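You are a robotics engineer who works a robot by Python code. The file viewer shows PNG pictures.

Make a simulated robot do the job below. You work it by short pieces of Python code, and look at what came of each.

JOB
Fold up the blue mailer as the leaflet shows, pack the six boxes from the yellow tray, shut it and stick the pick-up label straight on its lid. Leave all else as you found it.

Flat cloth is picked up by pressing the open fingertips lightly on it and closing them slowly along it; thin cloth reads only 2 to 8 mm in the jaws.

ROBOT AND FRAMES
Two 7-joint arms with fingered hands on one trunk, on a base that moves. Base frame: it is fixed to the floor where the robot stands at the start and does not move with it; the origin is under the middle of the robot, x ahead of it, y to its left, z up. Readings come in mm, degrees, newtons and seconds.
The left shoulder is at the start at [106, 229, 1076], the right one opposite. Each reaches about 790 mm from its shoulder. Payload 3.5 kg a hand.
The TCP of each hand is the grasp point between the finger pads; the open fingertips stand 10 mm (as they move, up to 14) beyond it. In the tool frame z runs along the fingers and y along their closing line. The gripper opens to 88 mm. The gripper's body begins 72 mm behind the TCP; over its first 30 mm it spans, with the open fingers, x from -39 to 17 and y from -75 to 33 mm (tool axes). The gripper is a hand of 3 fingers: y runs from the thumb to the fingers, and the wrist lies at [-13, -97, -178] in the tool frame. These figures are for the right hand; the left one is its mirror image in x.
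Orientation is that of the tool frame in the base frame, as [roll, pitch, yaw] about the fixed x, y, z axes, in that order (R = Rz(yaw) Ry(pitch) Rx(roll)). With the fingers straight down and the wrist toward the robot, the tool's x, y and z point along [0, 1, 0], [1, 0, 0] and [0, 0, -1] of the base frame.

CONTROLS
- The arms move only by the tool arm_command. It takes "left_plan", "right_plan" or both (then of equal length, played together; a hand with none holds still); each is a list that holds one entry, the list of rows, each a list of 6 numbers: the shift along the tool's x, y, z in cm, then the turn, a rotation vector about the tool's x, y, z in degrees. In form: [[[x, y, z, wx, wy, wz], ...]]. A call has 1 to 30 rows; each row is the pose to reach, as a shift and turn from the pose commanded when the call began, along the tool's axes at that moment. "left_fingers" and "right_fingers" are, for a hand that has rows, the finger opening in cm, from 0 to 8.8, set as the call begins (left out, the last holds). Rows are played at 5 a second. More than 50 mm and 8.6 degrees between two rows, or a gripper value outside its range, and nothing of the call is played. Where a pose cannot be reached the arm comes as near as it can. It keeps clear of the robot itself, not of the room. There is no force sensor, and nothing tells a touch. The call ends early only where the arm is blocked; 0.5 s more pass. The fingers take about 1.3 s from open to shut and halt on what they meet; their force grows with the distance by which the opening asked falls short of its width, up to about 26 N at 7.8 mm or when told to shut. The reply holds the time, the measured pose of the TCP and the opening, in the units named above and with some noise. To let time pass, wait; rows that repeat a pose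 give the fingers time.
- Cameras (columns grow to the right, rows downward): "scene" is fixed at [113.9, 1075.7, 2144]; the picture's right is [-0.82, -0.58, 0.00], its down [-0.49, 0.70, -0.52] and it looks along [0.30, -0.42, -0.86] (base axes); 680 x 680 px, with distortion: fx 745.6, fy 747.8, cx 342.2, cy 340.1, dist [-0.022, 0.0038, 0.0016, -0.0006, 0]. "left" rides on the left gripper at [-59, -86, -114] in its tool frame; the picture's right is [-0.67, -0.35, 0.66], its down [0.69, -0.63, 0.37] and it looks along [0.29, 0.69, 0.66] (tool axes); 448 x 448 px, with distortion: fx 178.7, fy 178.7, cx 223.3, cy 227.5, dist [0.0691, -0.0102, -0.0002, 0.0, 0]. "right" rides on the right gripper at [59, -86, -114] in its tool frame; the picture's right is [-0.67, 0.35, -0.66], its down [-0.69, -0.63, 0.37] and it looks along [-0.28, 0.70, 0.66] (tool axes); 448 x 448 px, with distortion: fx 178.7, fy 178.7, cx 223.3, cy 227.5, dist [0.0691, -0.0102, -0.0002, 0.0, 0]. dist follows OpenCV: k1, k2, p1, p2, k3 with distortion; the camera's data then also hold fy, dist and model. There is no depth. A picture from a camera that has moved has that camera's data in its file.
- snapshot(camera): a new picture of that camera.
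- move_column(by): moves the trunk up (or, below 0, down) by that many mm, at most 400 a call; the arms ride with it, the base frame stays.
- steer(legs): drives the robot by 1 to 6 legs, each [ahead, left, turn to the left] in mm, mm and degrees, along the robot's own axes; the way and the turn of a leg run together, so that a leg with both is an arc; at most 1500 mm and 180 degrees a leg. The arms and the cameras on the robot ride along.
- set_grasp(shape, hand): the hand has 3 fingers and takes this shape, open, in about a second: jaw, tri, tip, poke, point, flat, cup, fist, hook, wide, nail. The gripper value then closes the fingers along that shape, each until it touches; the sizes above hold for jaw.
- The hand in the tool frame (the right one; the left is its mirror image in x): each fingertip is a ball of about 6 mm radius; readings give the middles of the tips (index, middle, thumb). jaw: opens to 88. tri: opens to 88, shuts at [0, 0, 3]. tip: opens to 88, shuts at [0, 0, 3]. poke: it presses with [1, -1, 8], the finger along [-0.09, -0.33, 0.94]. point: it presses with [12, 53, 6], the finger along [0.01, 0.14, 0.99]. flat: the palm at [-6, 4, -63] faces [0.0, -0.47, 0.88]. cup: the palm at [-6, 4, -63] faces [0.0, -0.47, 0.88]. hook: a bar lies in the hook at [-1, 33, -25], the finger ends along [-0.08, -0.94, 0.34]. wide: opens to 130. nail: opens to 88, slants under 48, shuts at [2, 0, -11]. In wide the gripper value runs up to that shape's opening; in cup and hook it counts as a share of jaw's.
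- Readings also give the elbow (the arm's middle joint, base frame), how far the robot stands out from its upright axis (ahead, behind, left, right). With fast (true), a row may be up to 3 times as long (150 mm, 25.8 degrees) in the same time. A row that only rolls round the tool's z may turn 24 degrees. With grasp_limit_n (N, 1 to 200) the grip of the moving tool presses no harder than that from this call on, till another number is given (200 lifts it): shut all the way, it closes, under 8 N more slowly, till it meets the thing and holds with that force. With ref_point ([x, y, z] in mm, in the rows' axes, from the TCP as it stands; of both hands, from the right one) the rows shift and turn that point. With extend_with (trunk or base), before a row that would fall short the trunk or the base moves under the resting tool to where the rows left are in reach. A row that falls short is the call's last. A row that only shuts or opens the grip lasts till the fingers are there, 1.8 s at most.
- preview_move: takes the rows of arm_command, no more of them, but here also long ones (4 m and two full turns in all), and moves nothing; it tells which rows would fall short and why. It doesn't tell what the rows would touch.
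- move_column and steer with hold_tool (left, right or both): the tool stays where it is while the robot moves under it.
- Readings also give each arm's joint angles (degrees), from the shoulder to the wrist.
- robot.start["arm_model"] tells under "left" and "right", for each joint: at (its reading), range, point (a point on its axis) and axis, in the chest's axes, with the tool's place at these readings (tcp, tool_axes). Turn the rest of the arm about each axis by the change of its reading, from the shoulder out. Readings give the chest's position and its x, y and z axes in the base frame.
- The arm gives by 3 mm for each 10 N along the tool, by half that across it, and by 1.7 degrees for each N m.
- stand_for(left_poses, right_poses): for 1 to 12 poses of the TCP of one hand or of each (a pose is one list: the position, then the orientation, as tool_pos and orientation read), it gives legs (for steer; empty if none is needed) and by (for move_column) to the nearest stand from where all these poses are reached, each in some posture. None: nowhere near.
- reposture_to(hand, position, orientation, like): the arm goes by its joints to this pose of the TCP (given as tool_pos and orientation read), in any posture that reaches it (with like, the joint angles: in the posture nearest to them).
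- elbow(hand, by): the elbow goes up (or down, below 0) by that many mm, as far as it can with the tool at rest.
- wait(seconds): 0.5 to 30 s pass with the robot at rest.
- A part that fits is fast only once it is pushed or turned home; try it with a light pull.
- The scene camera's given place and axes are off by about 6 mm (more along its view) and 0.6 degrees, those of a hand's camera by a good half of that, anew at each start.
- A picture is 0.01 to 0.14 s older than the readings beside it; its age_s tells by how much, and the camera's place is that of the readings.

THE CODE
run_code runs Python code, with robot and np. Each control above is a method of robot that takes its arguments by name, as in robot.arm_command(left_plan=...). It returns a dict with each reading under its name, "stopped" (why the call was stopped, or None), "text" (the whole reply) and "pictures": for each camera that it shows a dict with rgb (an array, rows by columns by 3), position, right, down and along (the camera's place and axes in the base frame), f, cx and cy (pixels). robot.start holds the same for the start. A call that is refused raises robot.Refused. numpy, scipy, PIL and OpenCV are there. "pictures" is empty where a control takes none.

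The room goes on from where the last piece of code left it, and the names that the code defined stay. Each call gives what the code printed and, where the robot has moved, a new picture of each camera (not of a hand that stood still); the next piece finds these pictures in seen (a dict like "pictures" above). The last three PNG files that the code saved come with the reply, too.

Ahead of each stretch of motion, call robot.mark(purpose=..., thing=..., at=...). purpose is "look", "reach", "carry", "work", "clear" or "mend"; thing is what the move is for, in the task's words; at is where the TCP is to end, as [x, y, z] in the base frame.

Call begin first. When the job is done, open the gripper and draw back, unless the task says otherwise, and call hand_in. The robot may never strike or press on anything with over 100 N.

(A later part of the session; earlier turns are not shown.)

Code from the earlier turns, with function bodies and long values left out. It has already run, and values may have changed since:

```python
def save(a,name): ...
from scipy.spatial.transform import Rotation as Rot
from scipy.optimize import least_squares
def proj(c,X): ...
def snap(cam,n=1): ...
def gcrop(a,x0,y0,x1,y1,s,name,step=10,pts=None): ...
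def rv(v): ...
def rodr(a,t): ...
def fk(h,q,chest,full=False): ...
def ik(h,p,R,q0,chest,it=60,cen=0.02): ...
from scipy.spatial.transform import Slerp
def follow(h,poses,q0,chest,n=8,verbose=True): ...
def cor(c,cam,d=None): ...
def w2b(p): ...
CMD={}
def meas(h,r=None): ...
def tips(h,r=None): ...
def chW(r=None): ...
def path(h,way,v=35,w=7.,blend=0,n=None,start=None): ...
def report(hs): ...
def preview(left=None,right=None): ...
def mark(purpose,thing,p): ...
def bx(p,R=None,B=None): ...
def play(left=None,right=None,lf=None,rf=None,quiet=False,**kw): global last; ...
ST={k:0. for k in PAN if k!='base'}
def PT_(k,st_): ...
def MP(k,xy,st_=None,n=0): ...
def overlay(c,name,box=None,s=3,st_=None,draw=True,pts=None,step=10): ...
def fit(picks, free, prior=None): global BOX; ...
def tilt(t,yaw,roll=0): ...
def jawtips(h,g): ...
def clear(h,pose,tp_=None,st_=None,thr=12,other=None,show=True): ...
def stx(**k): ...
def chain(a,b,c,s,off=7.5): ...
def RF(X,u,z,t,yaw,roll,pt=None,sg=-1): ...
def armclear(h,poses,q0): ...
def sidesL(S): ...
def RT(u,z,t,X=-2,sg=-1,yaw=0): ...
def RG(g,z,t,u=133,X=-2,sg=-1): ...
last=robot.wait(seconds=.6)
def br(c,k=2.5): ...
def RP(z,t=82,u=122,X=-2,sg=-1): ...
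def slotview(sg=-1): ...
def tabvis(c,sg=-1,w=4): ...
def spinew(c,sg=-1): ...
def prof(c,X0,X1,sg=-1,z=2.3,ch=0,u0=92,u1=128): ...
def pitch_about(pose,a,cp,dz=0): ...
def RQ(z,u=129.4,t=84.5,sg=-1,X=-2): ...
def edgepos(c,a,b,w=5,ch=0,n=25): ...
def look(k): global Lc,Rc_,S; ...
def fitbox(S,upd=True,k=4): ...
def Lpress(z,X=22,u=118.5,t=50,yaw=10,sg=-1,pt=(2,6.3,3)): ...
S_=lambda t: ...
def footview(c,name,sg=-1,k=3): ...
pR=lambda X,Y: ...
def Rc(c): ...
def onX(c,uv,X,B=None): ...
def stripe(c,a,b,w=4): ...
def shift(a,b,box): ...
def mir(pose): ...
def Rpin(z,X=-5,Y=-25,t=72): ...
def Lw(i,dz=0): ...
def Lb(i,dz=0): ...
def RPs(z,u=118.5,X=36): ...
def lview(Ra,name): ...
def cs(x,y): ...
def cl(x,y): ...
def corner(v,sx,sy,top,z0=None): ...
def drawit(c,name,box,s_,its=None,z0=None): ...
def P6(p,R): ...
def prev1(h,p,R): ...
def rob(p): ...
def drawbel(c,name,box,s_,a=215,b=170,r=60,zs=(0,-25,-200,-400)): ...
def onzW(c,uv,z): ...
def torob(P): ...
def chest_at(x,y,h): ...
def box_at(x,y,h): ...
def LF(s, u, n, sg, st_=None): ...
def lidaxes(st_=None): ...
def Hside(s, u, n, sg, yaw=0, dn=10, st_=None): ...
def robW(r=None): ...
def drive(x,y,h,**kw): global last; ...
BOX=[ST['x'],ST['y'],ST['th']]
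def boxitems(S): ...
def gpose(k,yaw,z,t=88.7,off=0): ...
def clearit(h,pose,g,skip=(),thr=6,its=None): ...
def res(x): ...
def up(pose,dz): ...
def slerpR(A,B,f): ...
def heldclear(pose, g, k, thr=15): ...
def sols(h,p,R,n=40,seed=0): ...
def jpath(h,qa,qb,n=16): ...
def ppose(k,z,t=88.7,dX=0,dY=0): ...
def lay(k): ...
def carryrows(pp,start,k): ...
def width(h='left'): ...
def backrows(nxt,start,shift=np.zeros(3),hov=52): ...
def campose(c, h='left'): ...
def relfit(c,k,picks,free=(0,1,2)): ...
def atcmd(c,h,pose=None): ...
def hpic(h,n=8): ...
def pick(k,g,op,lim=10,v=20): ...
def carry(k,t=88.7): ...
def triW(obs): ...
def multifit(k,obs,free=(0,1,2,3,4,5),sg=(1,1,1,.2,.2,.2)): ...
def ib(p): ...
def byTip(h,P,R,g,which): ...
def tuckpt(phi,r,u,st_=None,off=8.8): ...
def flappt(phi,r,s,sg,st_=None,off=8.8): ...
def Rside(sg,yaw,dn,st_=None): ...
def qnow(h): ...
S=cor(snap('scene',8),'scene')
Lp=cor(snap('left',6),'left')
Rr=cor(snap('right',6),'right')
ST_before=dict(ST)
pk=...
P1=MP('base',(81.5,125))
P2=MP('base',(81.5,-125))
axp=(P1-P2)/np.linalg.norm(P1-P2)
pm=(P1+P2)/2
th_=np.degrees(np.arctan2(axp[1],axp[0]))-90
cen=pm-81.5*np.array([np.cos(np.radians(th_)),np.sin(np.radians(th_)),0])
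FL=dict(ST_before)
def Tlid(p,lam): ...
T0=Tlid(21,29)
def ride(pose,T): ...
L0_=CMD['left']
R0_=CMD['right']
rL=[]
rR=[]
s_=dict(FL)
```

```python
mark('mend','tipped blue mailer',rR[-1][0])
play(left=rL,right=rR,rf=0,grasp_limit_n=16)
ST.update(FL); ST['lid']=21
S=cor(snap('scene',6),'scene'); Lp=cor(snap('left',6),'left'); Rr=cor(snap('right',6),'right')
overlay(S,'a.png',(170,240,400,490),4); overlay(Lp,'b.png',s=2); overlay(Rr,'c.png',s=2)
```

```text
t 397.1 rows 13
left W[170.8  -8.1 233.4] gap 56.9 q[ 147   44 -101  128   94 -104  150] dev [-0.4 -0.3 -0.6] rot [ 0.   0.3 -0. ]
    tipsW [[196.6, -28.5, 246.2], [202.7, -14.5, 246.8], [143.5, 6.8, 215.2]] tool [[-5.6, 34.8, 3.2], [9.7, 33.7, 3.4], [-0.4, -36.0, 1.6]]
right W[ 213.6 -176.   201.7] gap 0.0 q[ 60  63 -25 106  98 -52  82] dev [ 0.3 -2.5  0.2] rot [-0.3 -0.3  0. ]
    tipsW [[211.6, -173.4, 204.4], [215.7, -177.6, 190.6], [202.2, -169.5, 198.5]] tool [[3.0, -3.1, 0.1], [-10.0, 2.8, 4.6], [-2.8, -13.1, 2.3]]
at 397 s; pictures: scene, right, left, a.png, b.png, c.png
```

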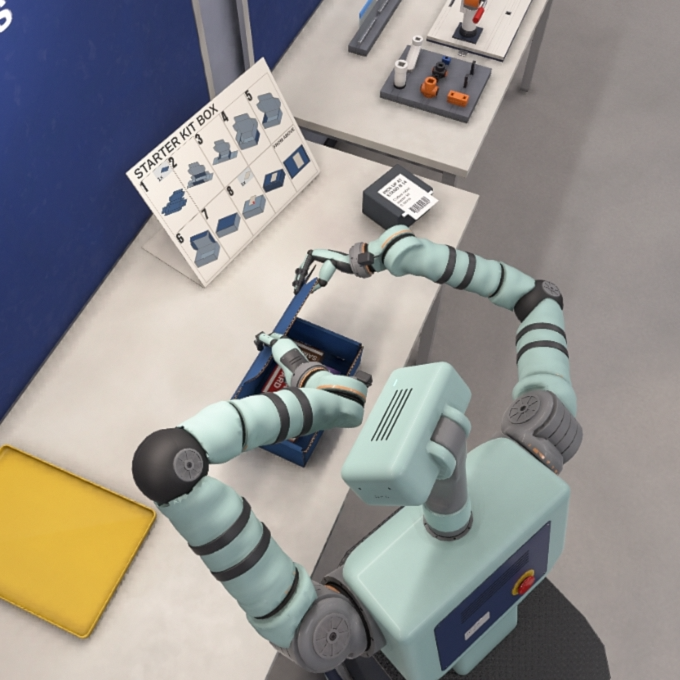

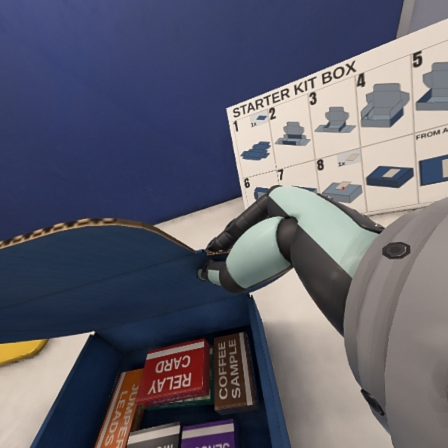

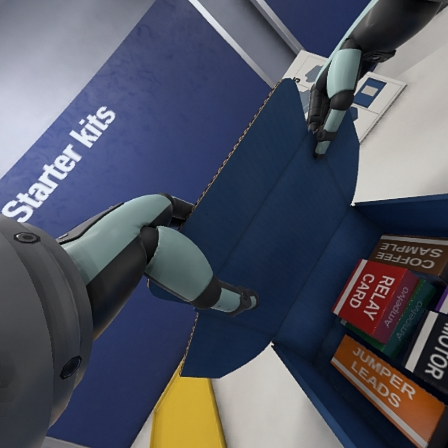

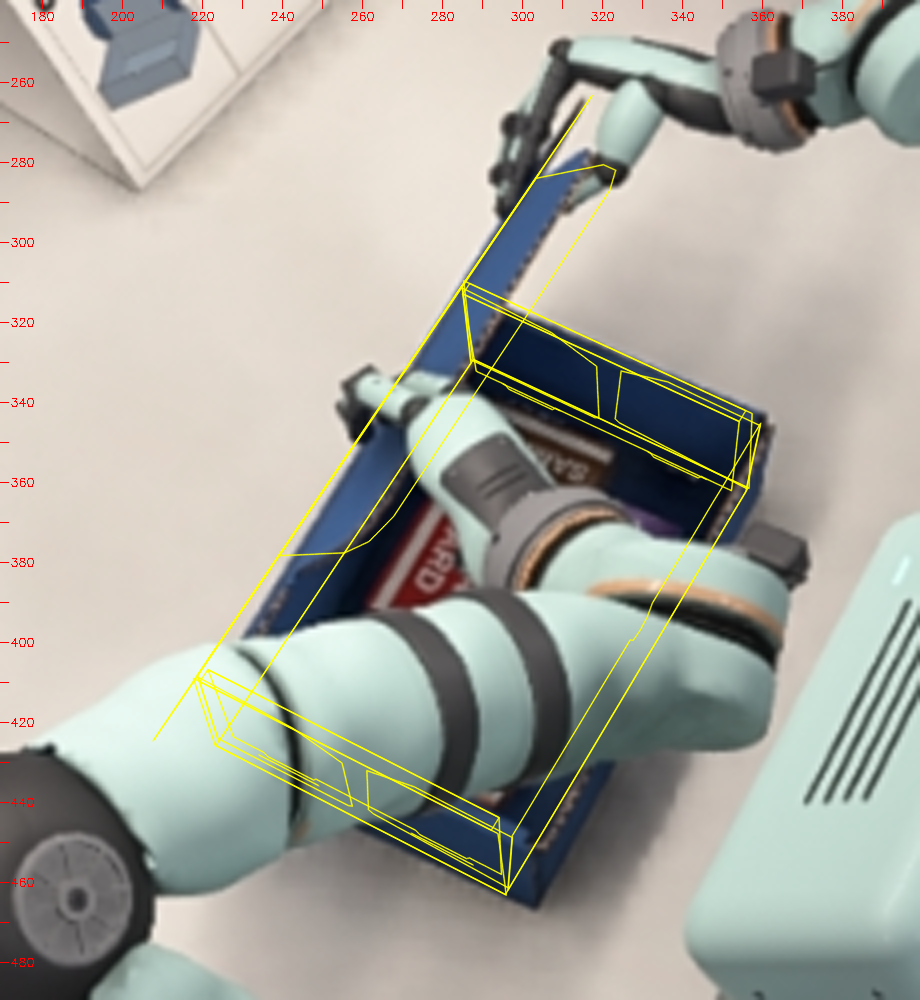

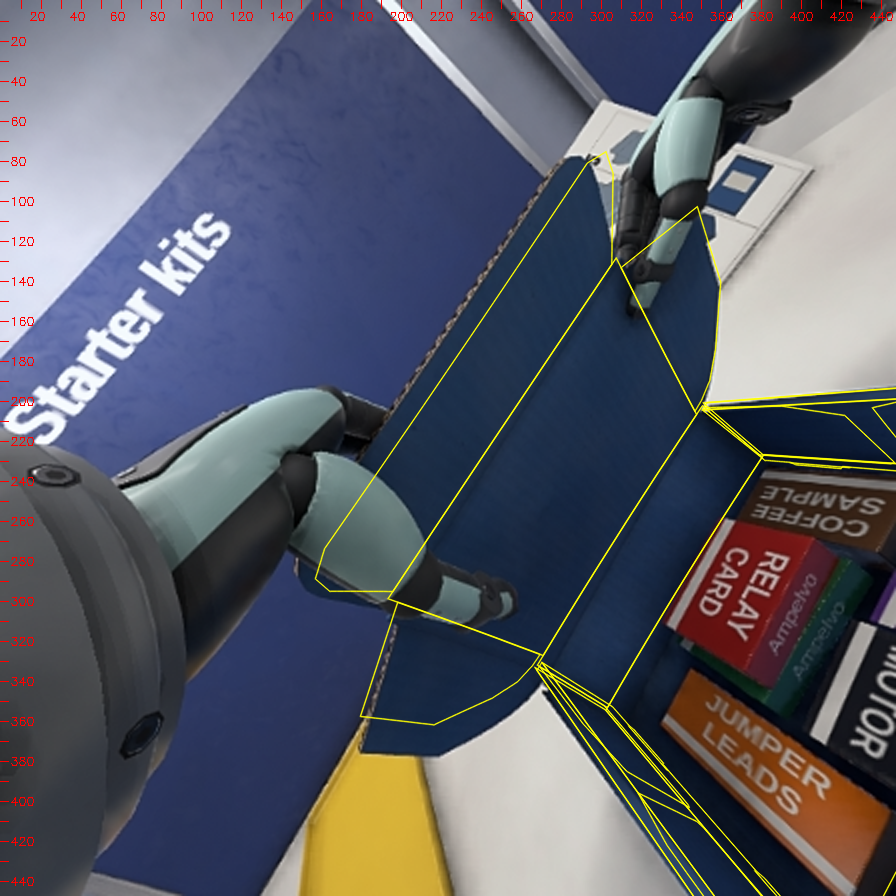

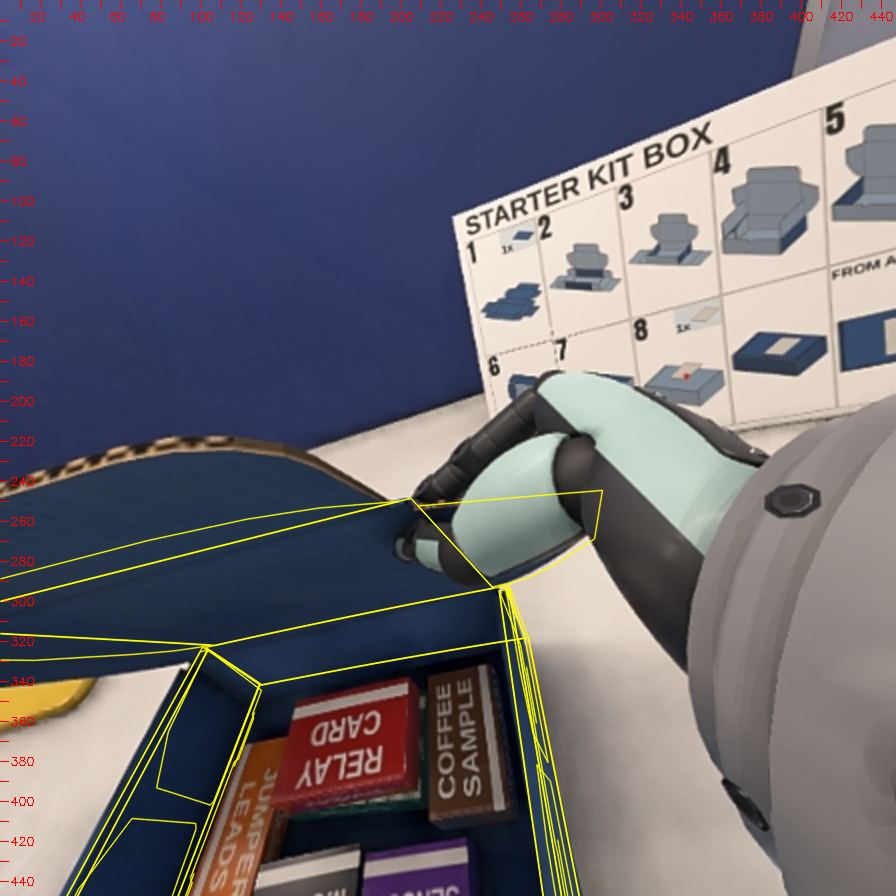

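```python
pk=[(S,'base',(-81.5,125),(303.5,466.5)),(S,'front',(-156.5,122.5),(304.5,452)),(S,'front',(-156.5,-122.5),(362,346)),
(Lp,'lid',(156.5,-114),(351,205)),(Lp,'lid',(156.5,114),(272,343)),(Lp,'dL',(286,180),(181,376)),(Lp,'dL',(226,180),(218,377)),(Lp,'tuck',(385,-91),(283,78)),(Lp,'dR',(226,-180),(360,142)),
(Rr,'lid',(316,-114),(202,250)),(Rr,'lid',(156.5,-116),(250,294)),(Rr,'lid',(156.5,116),(95,331)),(Rr,'tuck',(385,-91),(85,222))]
fit(pk,['x','y','z','th','pitch','roll','lid','tuck','back'])
for c_ in [(81.5,125),(81.5,-125),(-81.5,125),(-81.5,-125)]: print(c_,MP('base',c_).round(1))
overlay(S,'a.png',(170,240,400,490),4); overlay(Lp,'b.png',s=2); overlay(Rr,'c.png',s=2)
clear('left',meas('left'))
```

```text
{'x': 179.5, 'y': -65.5, 'z': -19.5, 'th': -0.9, 'pitch': 4.2, 'roll': 0.5, 'lid': 16.1, 'tuck': 10.6, 'back': 90.1} res [[-0.3, -1.2], [3.7, -0.5], [-0.4, 0.4], [-2.1, 4.1], [3.7, -6.2], [-2.2, -3.4], [0.6, 0.0], [-3.6, -0.4], [-1.3, 1.0], [5.6, 0.7], [-4.6, 2.2], [2.1, 4.2], [-0.3, 0.3]]
(81.5, 125) [262.2  58.1   1.4]
(81.5, -125) [ 258.2 -191.9   -1.2]
(-81.5, 125) [ 99.6  60.8 -10.6]
(-81.5, -125) [  95.7 -189.2  -13.1]
    idx-tuck 1, idxT-tuck 1, mid-tuck 6, midT-tuck 6, palm-tuck 10
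at 397 s; pictures: a.png, b.png, c.png
```

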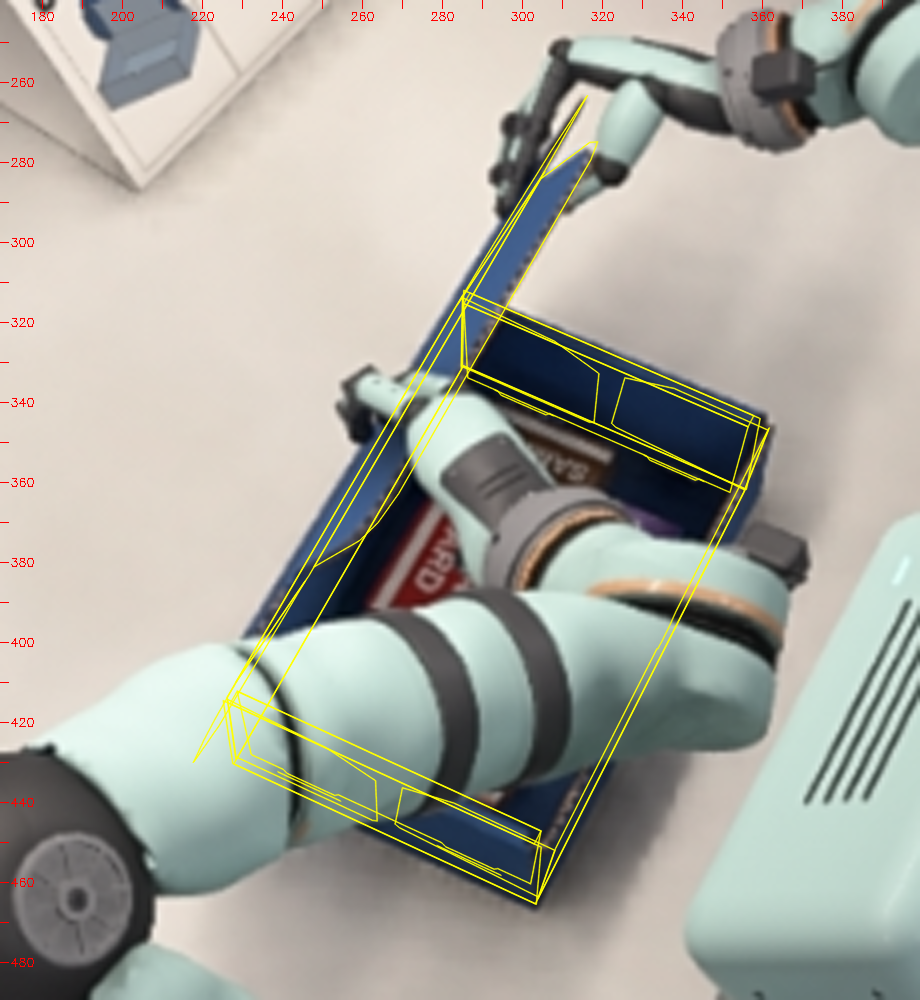

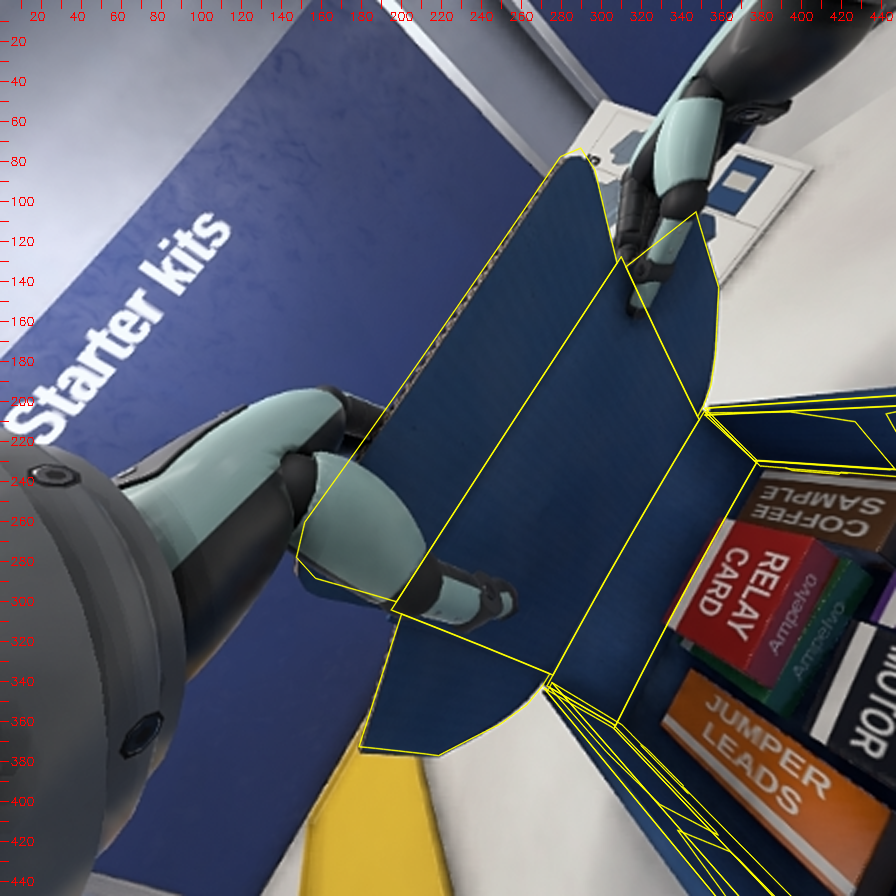

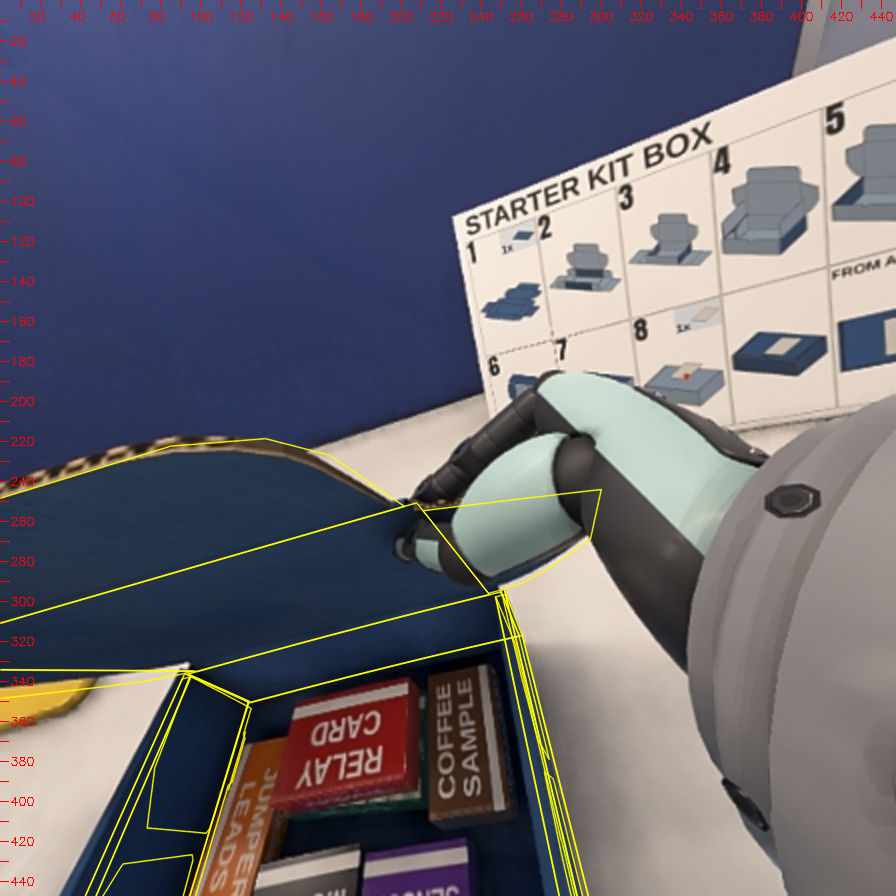

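```python
ST.update(z=0,pitch=0,roll=0)
pk2=[p for p in pk if not(p[1]=='lid' and p[2][0]==156.5)]+[(Lp,'back',(156.5,-117),(351,204)),(Lp,'back',(156.5,118),(272,343)),(Rr,'back',(156.5,-119),(250,294)),(Rr,'back',(156.5,119),(95,331))]
fit(pk2,['x','y','th','lid','tuck','back'])
def inpan(k,P,st_=None):
    T=PT_(k,ST if st_ is None else st_); return (np.array(P)-T[:3,3])@T[:3,:3]
print(inpan('tuck',tips('left')).round(1)-[316,0,0]); print(inpan('lid',tips('right')).round(1)-[156.5,0,0])
T=PT_('tuck',ST); print((T[:3,:3].T@CMD['left'][1]).round(2))
def tuckgrip(lam,phi,r,u,lag,yaw=0,st_=None):
    # pinch on the tuck, r from its crease; lag: how far the hand is turned back from the tuck's plane
    s_=dict(ST if st_ is None else st_); s_.update(lid=lam,tuck=phi); P=MP('tuck',(316+r,u),s_)
    w=lam-(90-s_['back'])+phi-lag
    R=tilt(90-w,s_['th']+yaw); return P-R@np.array([1.,0,3]),R
P=[('now',*CMD['left'])]+[('%d/%d'%(l,p),*tuckgrip(l,p,40,60,lag,-8)) for l,p,lag in((20,12,0),(5,30,0),(-10,60,8),(-18,90,15),(-20,115,22))]
o=follow('left',P,qnow('left'),chW())
for n_,p,R in P: print(n_,p.round(),(p+R@[13,-97,-178]).round())
```

```text
{'x': 175.2, 'y': -66.4, 'th': -1.2, 'lid': 20.8, 'tuck': 9.9, 'back': 90.3} res [[1.2, -3.0], [2.4, -3.4], [-0.7, -3.5], [-1.7, -2.7], [0.8, -0.6], [-5.6, -0.3], [-2.7, 0.0], [3.0, 0.5], [-10.0, 0.2], [-2.7, 2.6], [1.7, -4.9], [-2.8, -0.0], [1.4, 3.0]]
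[[ 19.9  38.2  -8.7]
 [ 17.4  52.5 -13.9]
 [ 21.1  72.5  53.5]]
[[ 135.1 -106.3   -6.7]
 [ 120.7 -110.4   -5.6]
 [ 133.  -102.5    4.3]]
[[-0.15 -0.   -0.99]
 [ 0.9  -0.41 -0.13]
 [-0.41 -0.91  0.06]]
  now      [ 139.   44.  -93.  128.   95. -114.  151.] err 0.0 0.0 [173. 290. 452.]
  20/12    [ 157.   35. -108.  120.  109. -111.  166.] err 0.1 0.0 [ 98. 259. 512.]
  5/30     [ 151.   39. -107.  118.  102. -115.  163.] err 0.1 0.0 [128. 272. 493.]
  -10/60   [ 144.   40. -107.  118.   94. -122.  167.] err 0.1 0.0 [153. 269. 468.]
  -18/90   [ 147.   30. -121.  119.   90. -131.  170.] err 9.7 17.5 [131. 225. 465.]
  -20/115  [ 168.  -16. -145.  116.   96.  -99.  170.] err 63.2 38.3 [-74.  96. 426.]
now [171.  -8. 234.] [ 21.  71. 346.]
20/12 [179.  -7. 262.] [  6.  34. 360.]
5/30 [218.  -8. 270.] [ 40.  34. 359.]
-10/60 [251.  -9. 261.] [ 64.  35. 327.]
-18/90 [265.  -9. 242.] [ 68.  36. 256.]
-20/115 [268.  -9. 223.] [ 75.  36. 181.]
at 397 s; pictures: none, as the robot has not moved
```

```python
rob0=robW(); ch0=chW(); print(rob0)
def chAt(x,y,h,dz=0):
    Z=rv([0,0,h-rob0[2]]); return (np.array([x,y,dz])+Z@(ch0[0]-np.r_[rob0[:2],0]),Z@ch0[1])
def track(h,seq,q,cen=0.003,n=8):
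    # seq: (name,p,R,chest)
    for (n0,p0,R0,c0),(n1,p1,R1,c1) in zip([seq[0]]+seq,seq):
        sl=Slerp([0,1],Rot.from_matrix([R0,R1])); sc=Slerp([0,1],Rot.from_matrix([c0[1],c1[1]])); we=wa=0
        for t in np.linspace(0,1,n+1)[1:]:
            c_=(c0[0]*(1-t)+c1[0]*t,sc(t).as_matrix()); q,e,a=ik(h,p0*(1-t)+p1*t,sl(t).as_matrix(),q,c_,25,cen); we=max(we,e); wa=max(wa,a)
        J=fk(h,q,c1,True)[2]; print('  %-8s'%n1,q.round(),'err %.1f %.1f'%(we,wa),'elb',J[3].round(),'wr',J[5].round())
    return q
def flapgrip(lam,phi,sg,yaw,dn=35,r=47,s=113,st_=None):
    s_=dict(ST if st_ is None else st_); s_['lid']=lam; R=Rside(sg,yaw,dn,s_); P=flappt(phi,r,s,sg,s_,off=0); return P-R@np.array([sg*1.,0,3]),R
for stand in ((-330,-66,0),(-390,-66,0)):
    print(stand); c1=chAt(*stand)
    P=[('now',*CMD['left'],ch0),('drive',*CMD['left'],c1)]+[('%d/%d'%(l,p),*tuckgrip(l,p,42,50,lag,0),c1) for l,p,lag in((20,12,0),(5,30,0),(-8,60,8),(-14,90,15),(-15,115,22))]
    P+=[('mid',bx([0,170,230]),slerpR(P[-1][2],flapgrip(-15,0,1,10)[1],.5),c1)]
    FG=((-15,0,10),(-10,45,38),(0,97,70),(25,97,70),(45,97,70))
    P+=[('f%d/%d'%(l,p),*flapgrip(l,p,1,y_),c1) for l,p,y_ in FG]
    track('left',P,qnow('left'))
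    P=[('now',*CMD['right'],ch0),('drive',*CMD['right'],c1)]+[('f%d/%d'%(l,p),*flapgrip(l,p,-1,y_),c1) for l,p,y_ in FG]
    track('right',P,qnow('right'))
```

```text
[-263.52  206.54  -26.95]
(-330, -66, 0)
  now      [ 139.   44.  -93.  128.   95. -114.  151.] err 0.0 0.0 elb [172. 290. 453.] wr [ 21.  70. 346.]
  drive    [104.  69. -64. 137.  70. -84.  99.] err 0.0 0.0 elb [  7. 357. 334.] wr [ 21.  70. 346.]
  20/12    [ 120.   56.  -74.  133.   87. -121.  142.] err 0.0 0.0 elb [ 36. 283. 384.] wr [  1.  -1. 362.]
  5/30     [ 116.   55.  -73.  127.   77. -116.  133.] err 0.0 0.0 elb [ 42. 285. 366.] wr [ 35.  -2. 361.]
  -8/60    [ 101.   50.  -64.  126.   59. -120.  127.] err 0.0 0.0 elb [ 61. 283. 292.] wr [ 50.  -2. 321.]
  -14/90   [  76.   39.  -53.  126.   16. -112.  108.] err 0.0 0.0 elb [ 48. 272. 158.] wr [ 49.  -2. 243.]
  -15/115  [ 61.  33. -51. 121. -25. -90. 101.] err 0.0 0.0 elb [  8. 267.  80.] wr [ 60.  -2. 164.]
  mid      [  47.   22.    4.  142.   58. -122.   91.] err 25.1 4.4 elb [-40. 252.  23.] wr [ 17. 164. 291.]
  f-15/0   [  60.   42.   -3.   99.   97. -102.  101.] err 0.0 0.0 elb [  2. 322. 117.] wr [197. 230. 307.]
  f-10/45  [  60.   48.  -15.  125.   79. -116.  149.] err 0.0 0.0 elb [ -5. 343. 131.] wr [ 93. 145. 315.]
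  f0/97    [  51.  -12.  -14.  129.    3. -136.  133.] err 0.0 0.0 elb [-60.  67.  16.] wr [ 31.   7. 282.]
  f25/97   [ 22.  -4. -33. 137. -35. -90. 134.] err 0.0 0.0 elb [-181.  127.  -49.] wr [-34.   8. 167.]
  f45/97   [  1.  -7. -32. 127. -83. -49. 161.] err 0.0 0.0 elb [-288.  121.  -48.] wr [-48.   8.  61.]
  now      [ 60.  63. -26. 106.  98. -52.  82.] err 0.0 0.0 elb [-207. -341.  174.] wr [  55. -278.  274.]
  drive    [ 49.  39. -11. 134.  62. -99. 135.] err 0.0 0.0 elb [ -34. -457.   68.] wr [  55. -278.  274.]
  f-15/0   [ 60.  52. -11. 102.  97. -90. 103.] err 0.0 0.0 elb [ -11. -495.  144.] wr [ 184. -363.  307.]
  f-10/45  [  61.   49.  -17.  127.   79. -119.  155.] err 0.0 0.0 elb [  -3. -480.  135.] wr [  85. -274.  315.]
  f0/97    [  51.  -13.  -15.  128.   -1. -137.  134.] err 0.0 0.0 elb [ -63. -196.   17.] wr [  28. -134.  282.]
  f25/97   [ 23.  -5. -35. 136. -38. -92. 136.] err 0.0 0.0 elb [-181. -257.  -49.] wr [ -37. -132.  167.]
  f45/97   [  2.  -6. -35. 126. -84. -55. 163.] err 0.0 0.0 elb [-284. -258.  -50.] wr [ -51. -132.   61.]
(-390, -66, 0)
  now      [ 139.   44.  -93.  128.   95. -114.  151.] err 0.0 0.0 elb [172. 290. 453.] wr [ 21.  70. 346.]
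  drive    [105.  67. -69. 125.  65. -72.  89.] err 0.0 0.0 elb [-46. 349. 333.] wr [ 21.  70. 346.]
  20/12    [ 110.   54.  -68.  122.   75. -114.  126.] err 0.0 0.0 elb [ -9. 285. 341.] wr [  1.  -1. 362.]
  5/30     [ 106.   51.  -64.  115.   66. -109.  117.] err 0.0 0.0 elb [ -2. 280. 318.] wr [ 35.  -2. 361.]
  -8/60    [  94.   46.  -57.  113.   46. -106.  110.] err 0.0 0.0 elb [  6. 274. 256.] wr [ 50.  -2. 321.]
  -14/90   [ 77.  39. -51. 114.  10. -96. 102.] err 0.0 0.0 elb [ -9. 267. 161.] wr [ 49.  -2. 243.]
  -15/115  [ 63.  32. -48. 108. -28. -79. 102.] err 0.0 0.0 elb [-41. 256.  89.] wr [ 60.  -2. 164.]
  mid      [  49.   33.   -1.  134.   51. -104.   89.] err 0.0 0.0 elb [-89. 296.  55.] wr [ -4. 162. 295.]
  f-15/0   [ 68.  38.  -5.  81.  93. -98.  90.] err 0.0 0.0 elb [-28. 293. 140.] wr [197. 230. 307.]
  f-10/45  [  63.   42.  -14.  111.   71. -110.  136.] err 0.0 0.0 elb [-45. 311. 126.] wr [ 93. 145. 315.]
  f0/97    [  56.   -8.   -8.  117.    3. -127.  132.] err 0.0 0.0 elb [-91.  81.  33.] wr [ 31.   7. 282.]
  f25/97   [ 31.  -4. -24. 127. -30. -86. 134.] err 0.0 0.0 elb [-197.  126.  -38.] wr [-34.   8. 167.]
  f45/97   [ 12.  -9. -24. 119. -79. -46. 159.] err 0.0 0.0 elb [-292.  110.  -51.] wr [-48.   8.  61.]
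  now      [ 60.  63. -26. 106.  98. -52.  82.] err 0.0 0.0 elb [-207. -341.  174.] wr [  55. -278.  274.]
  drive    [ 55.  43. -16. 121.  59. -86. 129.] err 0.0 0.0 elb [ -74. -463.   96.] wr [  55. -278.  274.]
  f-15/0   [ 69.  50. -18.  85.  97. -84.  93.] err 0.0 0.0 elb [ -42. -472.  168.] wr [ 184. -363.  307.]
  f-10/45  [  65.   46.  -19.  113.   72. -109.  143.] err 0.0 0.0 elb [ -46. -462.  142.] wr [  85. -274.  315.]
  f0/97    [  56.   -9.   -9.  117.    0. -128.  133.] err 0.0 0.0 elb [ -94. -210.   33.] wr [  28. -134.  282.]
  f25/97   [ 31.  -5. -26. 126. -34. -88. 136.] err 0.0 0.0 elb [-198. -255.  -38.] wr [ -37. -132.  167.]
  f45/97   [ 13.  -9. -26. 118. -80. -52. 162.] err 0.0 0.0 elb [-290. -246.  -51.] wr [ -51. -132.   61.]
at 397 s; pictures: none, as the robot has not moved
```

```python
mark('mend','blue mailer',CMD['right'][0])
play(right=[CMD['right']],rf=16,quiet=True)
keep={h:CMD[h] for h in CMD}; m0={h:meas(h) for h in CMD}
mark('reach',"tuck of the mailer's lid",CMD['left'][0])
mv,dth=drive(-415,-68,-1,hold_tool='both')
print(last['text'][:600])
for h in CMD: CMD[h]=keep[h]
report(['left','right'])
print({h:(meas(h)[0]-m0[h][0]).round(1) for h in CMD})
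```

```text
leg [ -81.4 -305.6] 26.0
stopped None t 405.4 at [-410.5  -63.3   -1.1]
left W[173.6  -0.8 234.3] gap 56.6 q[125  70 -95 121  60 -57  94] dev [99.4 65.5  0.3] rot [  0.3  -0.  -25.6]
    tipsW [[199.2, -20.9, 247.0], [205.5, -7.0, 247.9], [146.3, 14.0, 216.0]] tool [[-5.5, 34.3, 3.2], [9.7, 33.7, 3.4], [-0.4, -36.0, 1.6]]
right W[ 215.5 -169.   200.8] gap 17.6 q[ 64  53 -30 115  57 -72 135] dev [31.  28.  -0.7] rot [  0.2  -0.  -26. ]
    tipsW [[230.3, -170.9, 203.4], [227.2, -176.4, 191.0], [202.5, -160.6, 200.3]] tool [[5.0, 14.0, 3.0], [-8.9, 14.1, 2.9], [-0.1, -15.3, 1.9]]
time: 405.4
left_tool_pos: [560.9, 632.2, 1033.9]
left_orientation: [152.0, -5.2, 75.5]
left_finger_gap: 56.6
left_shape: jaw
left_fingertips: [[-5.5, 34.3, 3.2], [9.7, 33.7, 3.4], [-0.4, -36.0, 1.6]]
left_joint angles: [125.4, 69.8, -94.6, 121.0, 59.7, -56.6, 93.5]
left_elbow: [235.7, 911.0, 1196.4]
right_tool_pos: [635.9, 476.0, 1000.4]
right_orientation: [-175.7, -63.1, 71.2]
right_finger_gap: 17.6
right_shape: wide
right_fingertips: [[5.0, 14.0, 3.0], [-8.9, 14.1, 2.9], [-0.1, -15.3, 1.9]]
right_joint angles: [64.4, 53.3, -30.0, 114.8, 57.0, -71.9, 134.6]
right_elbow: [396.3, 98.7, 957.8]

left W[173.6  -0.8 234.3] gap 56.6 q[125  70 -95 121  60 -57  94] dev [2.4 7.  0.3] rot [ 0.3 -0.1  0.3]
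    tipsW [[199.2, -20.9, 247.0], [205.5, -7.0, 247.9], [146.3, 14.0, 216.0]] tool [[-5.5, 34.3, 3.2], [9.7, 33.7, 3.4], [-0.4, -36.0, 1.6]]
right W[ 215.5 -169.   200.8] gap 17.6 q[ 64  53 -30 115  57 -72 135] dev [ 2.2  4.6 -0.7] rot [ 0.2 -0.1 -0.1]
    tipsW [[230.3, -170.9, 203.4], [227.2, -176.4, 191.0], [202.5, -160.6, 200.3]] tool [[5.0, 14.0, 3.0], [-8.9, 14.1, 2.9], [-0.1, -15.3, 1.9]]
{'right': array([2.5, 7.8, 1.1]), 'left': array([2.8, 7.3, 1. ])}
at 405 s; pictures: scene, right, left
```

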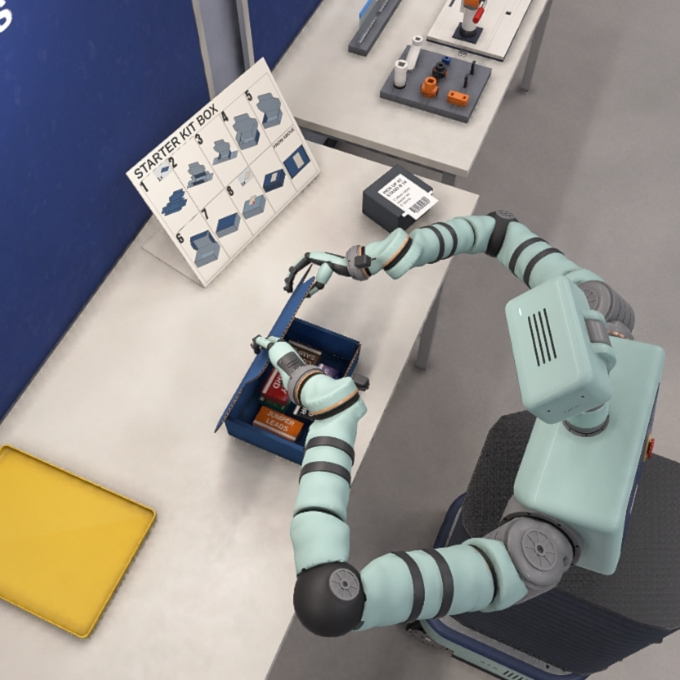

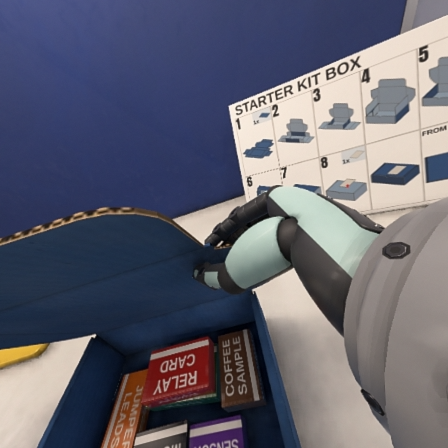

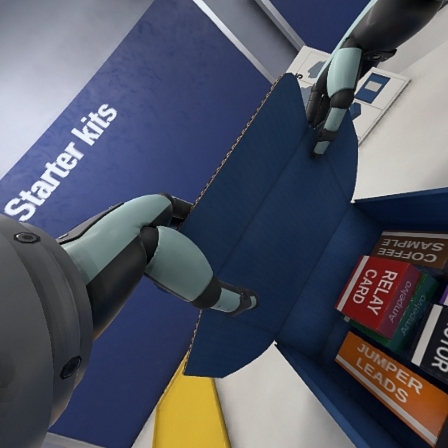

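```python
for h in CMD: CMD[h]=(keep[h][0]+[2.6,7.4,0],keep[h][1])
S=cor(snap('scene',8),'scene'); Lp=hpic('left'); Rr=hpic('right')
overlay(S,'a.png',(190,240,400,490),4,pts=np.r_[tips('left'),tips('right')]); overlay(Lp,'b.png',s=2); overlay(Rr,'c.png',s=2)
print([ (robW(robot.snapshot(camera='scene')).round(1)) for i in range(3)] if False else '')
```

```text
at 405 s; pictures: a.png, b.png, c.png
```

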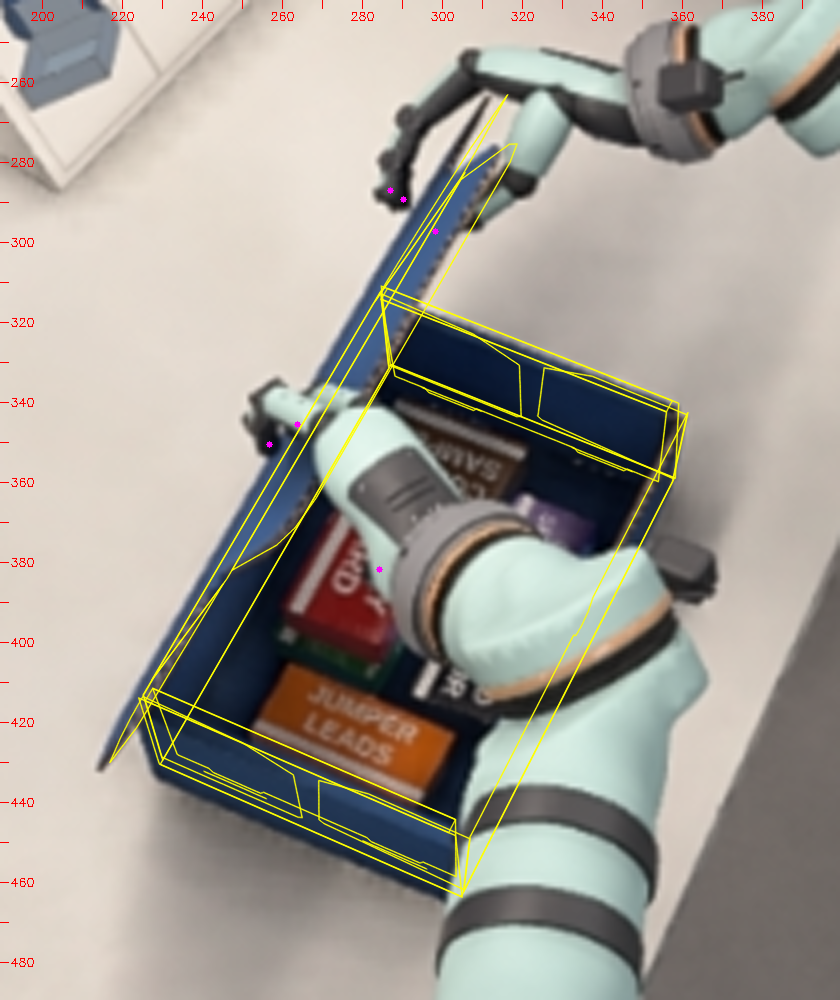

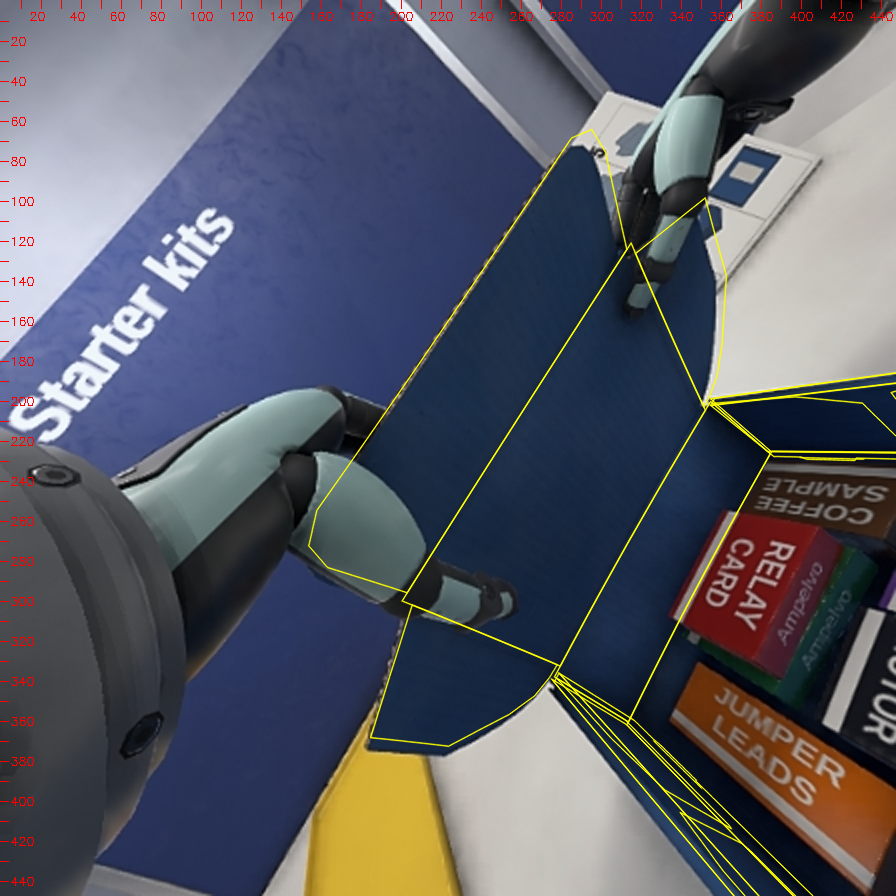

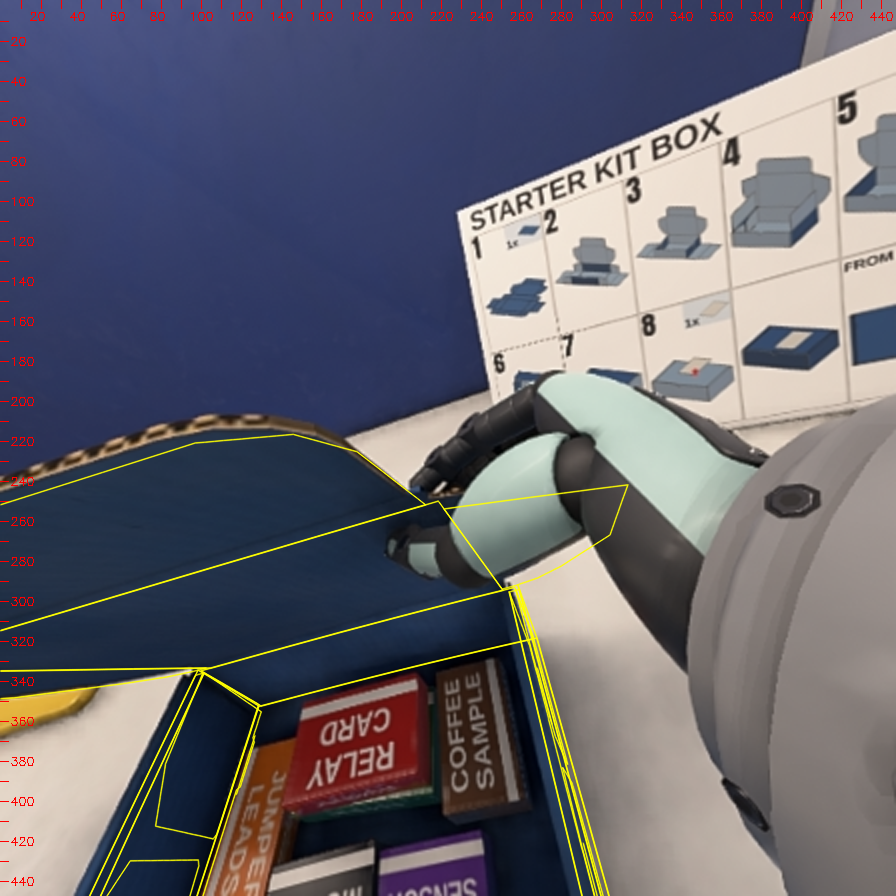

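```python
save(gcrop(br(Lp,1.8)['rgb'],150,280,310,400,6,'a.png'),'a.png')
save(gcrop(br(Lp,1.8)['rgb'],250,50,390,220,6,'b.png'),'b.png')
save(gcrop(br(Rr,1.6)['rgb'],70,195,290,350,4.5,'c.png'),'c.png')
```

```text
at 405 s; pictures: a.png, b.png, c.png
```

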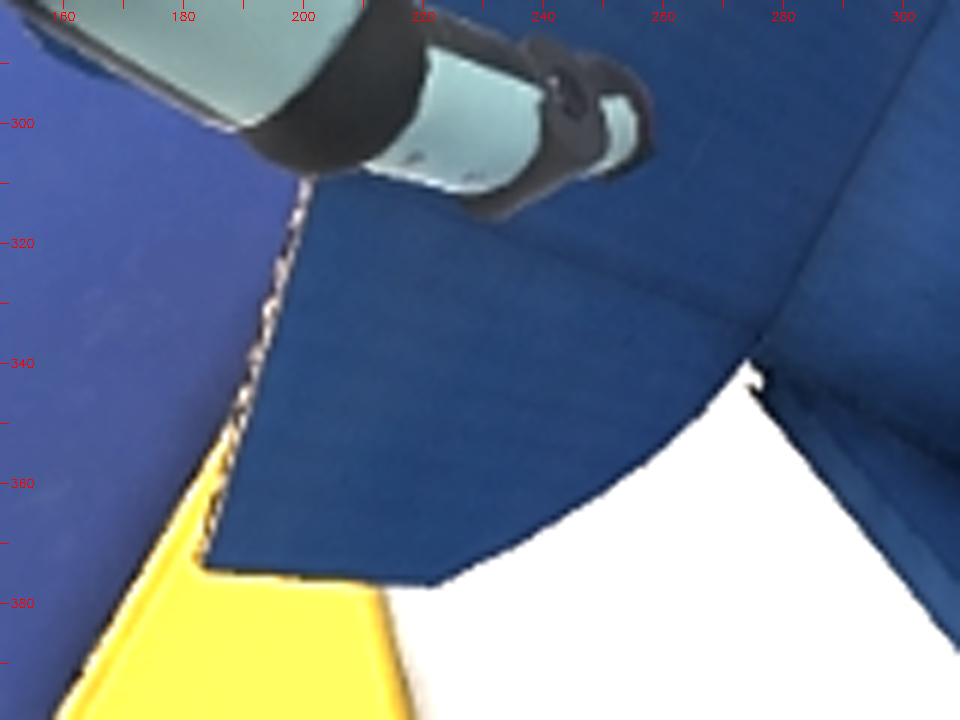

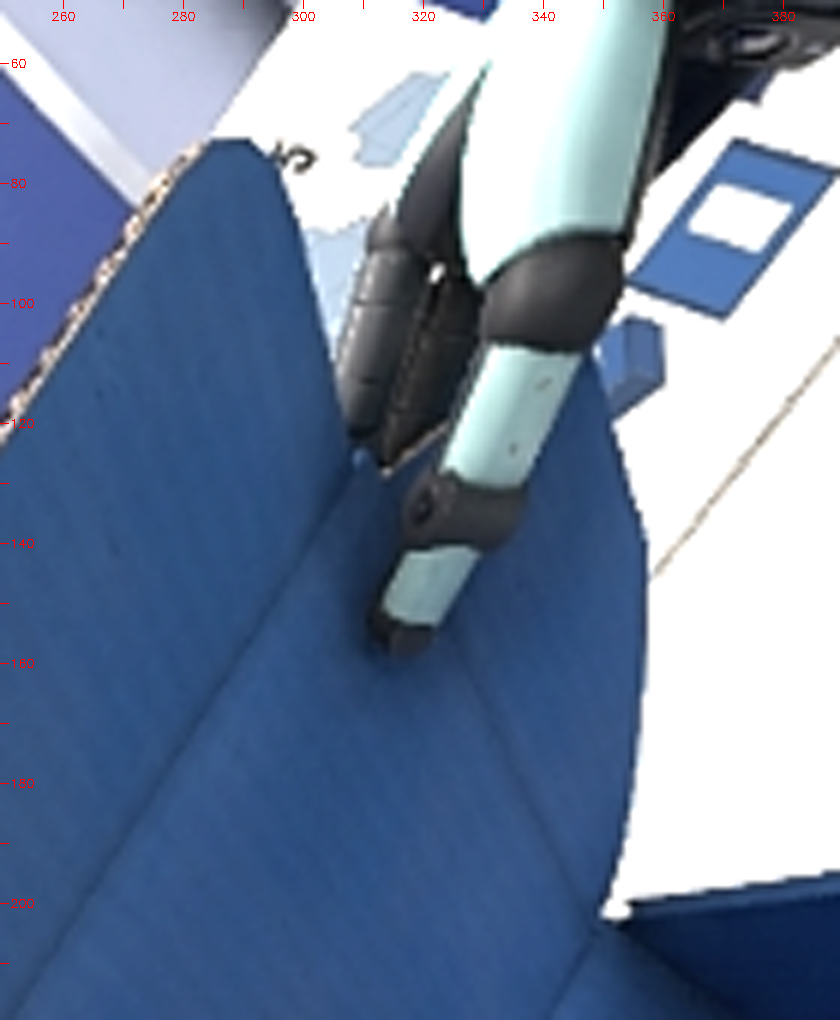

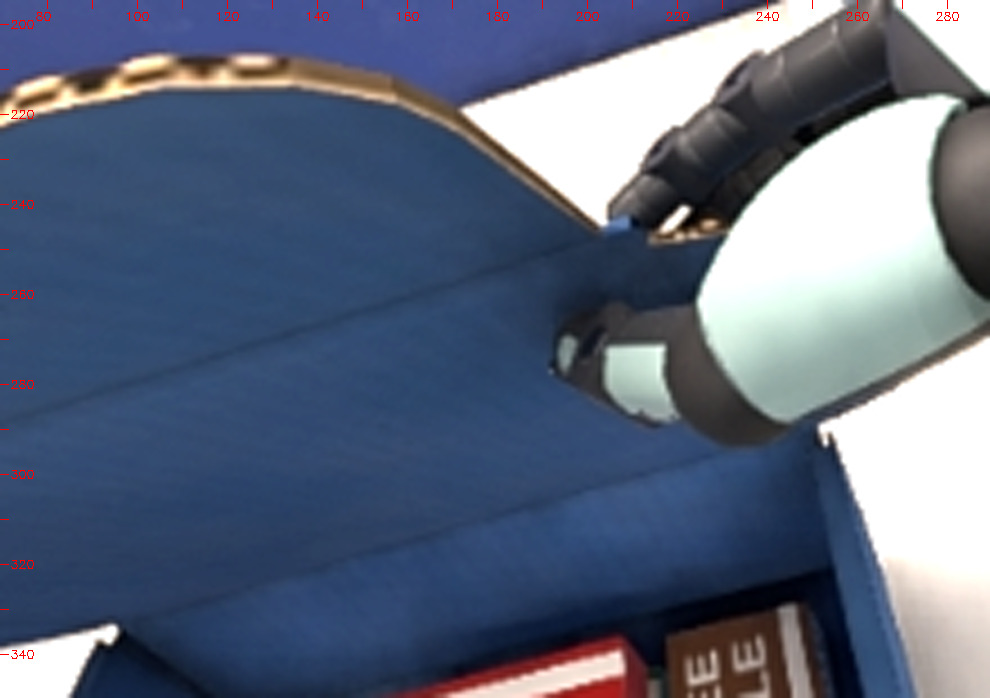

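```python
def fitn(picks,free,upd=True,w=None):
    global BOX
    x0=np.array([ST[k] for k in free],float)
    def res(x):
        s_=stx(**dict(zip(free,x))); return np.r_[np.concatenate([(proj(c,w2b(MP(k,xy,s_,n)))[0]-uv)*(1 if c['f']<400 else 1.5) for c,k,xy,n,uv in picks]),.02*(x-x0)]
    s=least_squares(res,x0,loss='soft_l1'); print({k:round(float(v),1) for k,v in zip(free,s.x)},s.fun[:2*len(picks)].reshape(-1,2).round(1).tolist())
    if upd: ST.update({k:float(v) for k,v in zip(free,s.x)}); BOX=[ST['x'],ST['y'],ST['th']]
pk=[(S,'base',(81.5,125),-1.5,(229,434)),(S,'front',(-156.5,-122.5),-1,(361,345)),
(Lp,'lid',(161,-114),1.5,(349.5,202)),(Lp,'lid',(161,114),1.5,(274,339.3)),(Lp,'dL',(286,180),1.5,(183.7,374)),(Lp,'dL',(226,180),1.5,(222,377)),(Lp,'tuck',(385,-91),1.5,(284.5,73)),(Lp,'dR',(226,-180),1.5,(357.3,140)),(Lp,'lid',(309,-114),1.5,(313.5,129)),
(Rr,'lid',(316,-109.5),1.5,(203,246)),(Rr,'lid',(309,-114),1.5,(214,249)),(Rr,'lid',(161,-114),1.5,(251.5,289.5)),(Rr,'lid',(161,114),1.5,(95.5,333.5)),(Rr,'tuck',(385,-91),1.5,(105,214))]
fitn(pk,['x','y','th','lid','tuck','back'])
print(inpan('tuck',tips('left')).round(1)-[316,0,0]); print(inpan('lid',tips('right')).round(1)-[156.5,0,0])
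lam0,phi0=ST['lid'],ST['tuck']
g0=tuckgrip(lam0,phi0,42,40,0)
rL=path('left',[g0],v=12,w=6)
for b in rL: print(b[0].round(),clear('left',b,57,show=False))
seq=[(lam0,phi0,0),(12,20,0),(3,36,2),(-5,56,6),(-11,76,12),(-14,96,18),(-15,118,26)]
rF=path('left',[tuckgrip(l,p,42,40,lag) for l,p,lag in seq[1:]],v=16,w=6.5,start=g0)
print(len(rF)); preview(left=rL+rF)
for l,p,lag in seq: clear('left',tuckgrip(l,p,42,40,lag),3,st_=stx(lid=l,tuck=p))
```

```text
{'x': 174.6, 'y': -65.7, 'th': 0.5, 'lid': 21.9, 'tuck': 11.1, 'back': 88.6} [[2.6, -1.7], [-0.3, -5.4], [-1.2, 2.7], [4.3, -4.3], [-0.1, -1.6], [1.5, 0.2], [-2.7, 0.6], [-0.2, 0.8], [-0.9, 0.5], [6.8, 0.6], [4.7, -0.2], [-3.7, 2.7], [4.3, 2.6], [-1.8, 0.5]]
[[ 19.8  44.6  -8.8]
 [ 17.3  58.4 -14.8]
 [ 20.9  79.9  52.2]]
[[ 129.4 -105.6  -17.6]
 [ 118.9 -111.2  -10.3]
 [ 136.2  -95.2    9.4]]
[174.  -3. 237.] idxT-tuck 5, idx-tuck 5, mid-tuck 10, midT-tuck 10
[175.  -9. 243.] idxT-tuck 10, idx-tuck 11
[176. -14. 250.] 
[177. -20. 256.] 
[178. -25. 262.] 
[179. -27. 264.] 
11
every row is in reach
    thbT-tuck 0, idxT-tuck 0, midT-tuck 0, thb-tuck 3, mid-tuck 3, idx-tuck 3
    idxT-tuck 0, midT-tuck 0, thbT-tuck 0, thb-tuck 3, mid-tuck 3, idx-tuck 3
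    thbT-tuck 0, idxT-tuck 0, midT-tuck 0, thb-tuck 2, mid-tuck 3, idx-tuck 3
    thbT-tuck 0, idxT-tuck 0, midT-tuck 0, thb-tuck 2, mid-tuck 3, idx-tuck 4
    thbT-tuck -0, idxT-tuck 0, midT-tuck 0, thb-tuck 1, mid-tuck 4, idx-tuck 4
    thbT-tuck -0, idxT-tuck -0, midT-tuck -0, thb-tuck 1, mid-tuck 4, idx-tuck 4
    thbT-tuck -1, midT-tuck -0, idxT-tuck -0, thb-tuck -0, mid-tuck 4, idx-tuck 4
at 405 s; pictures: scene
```

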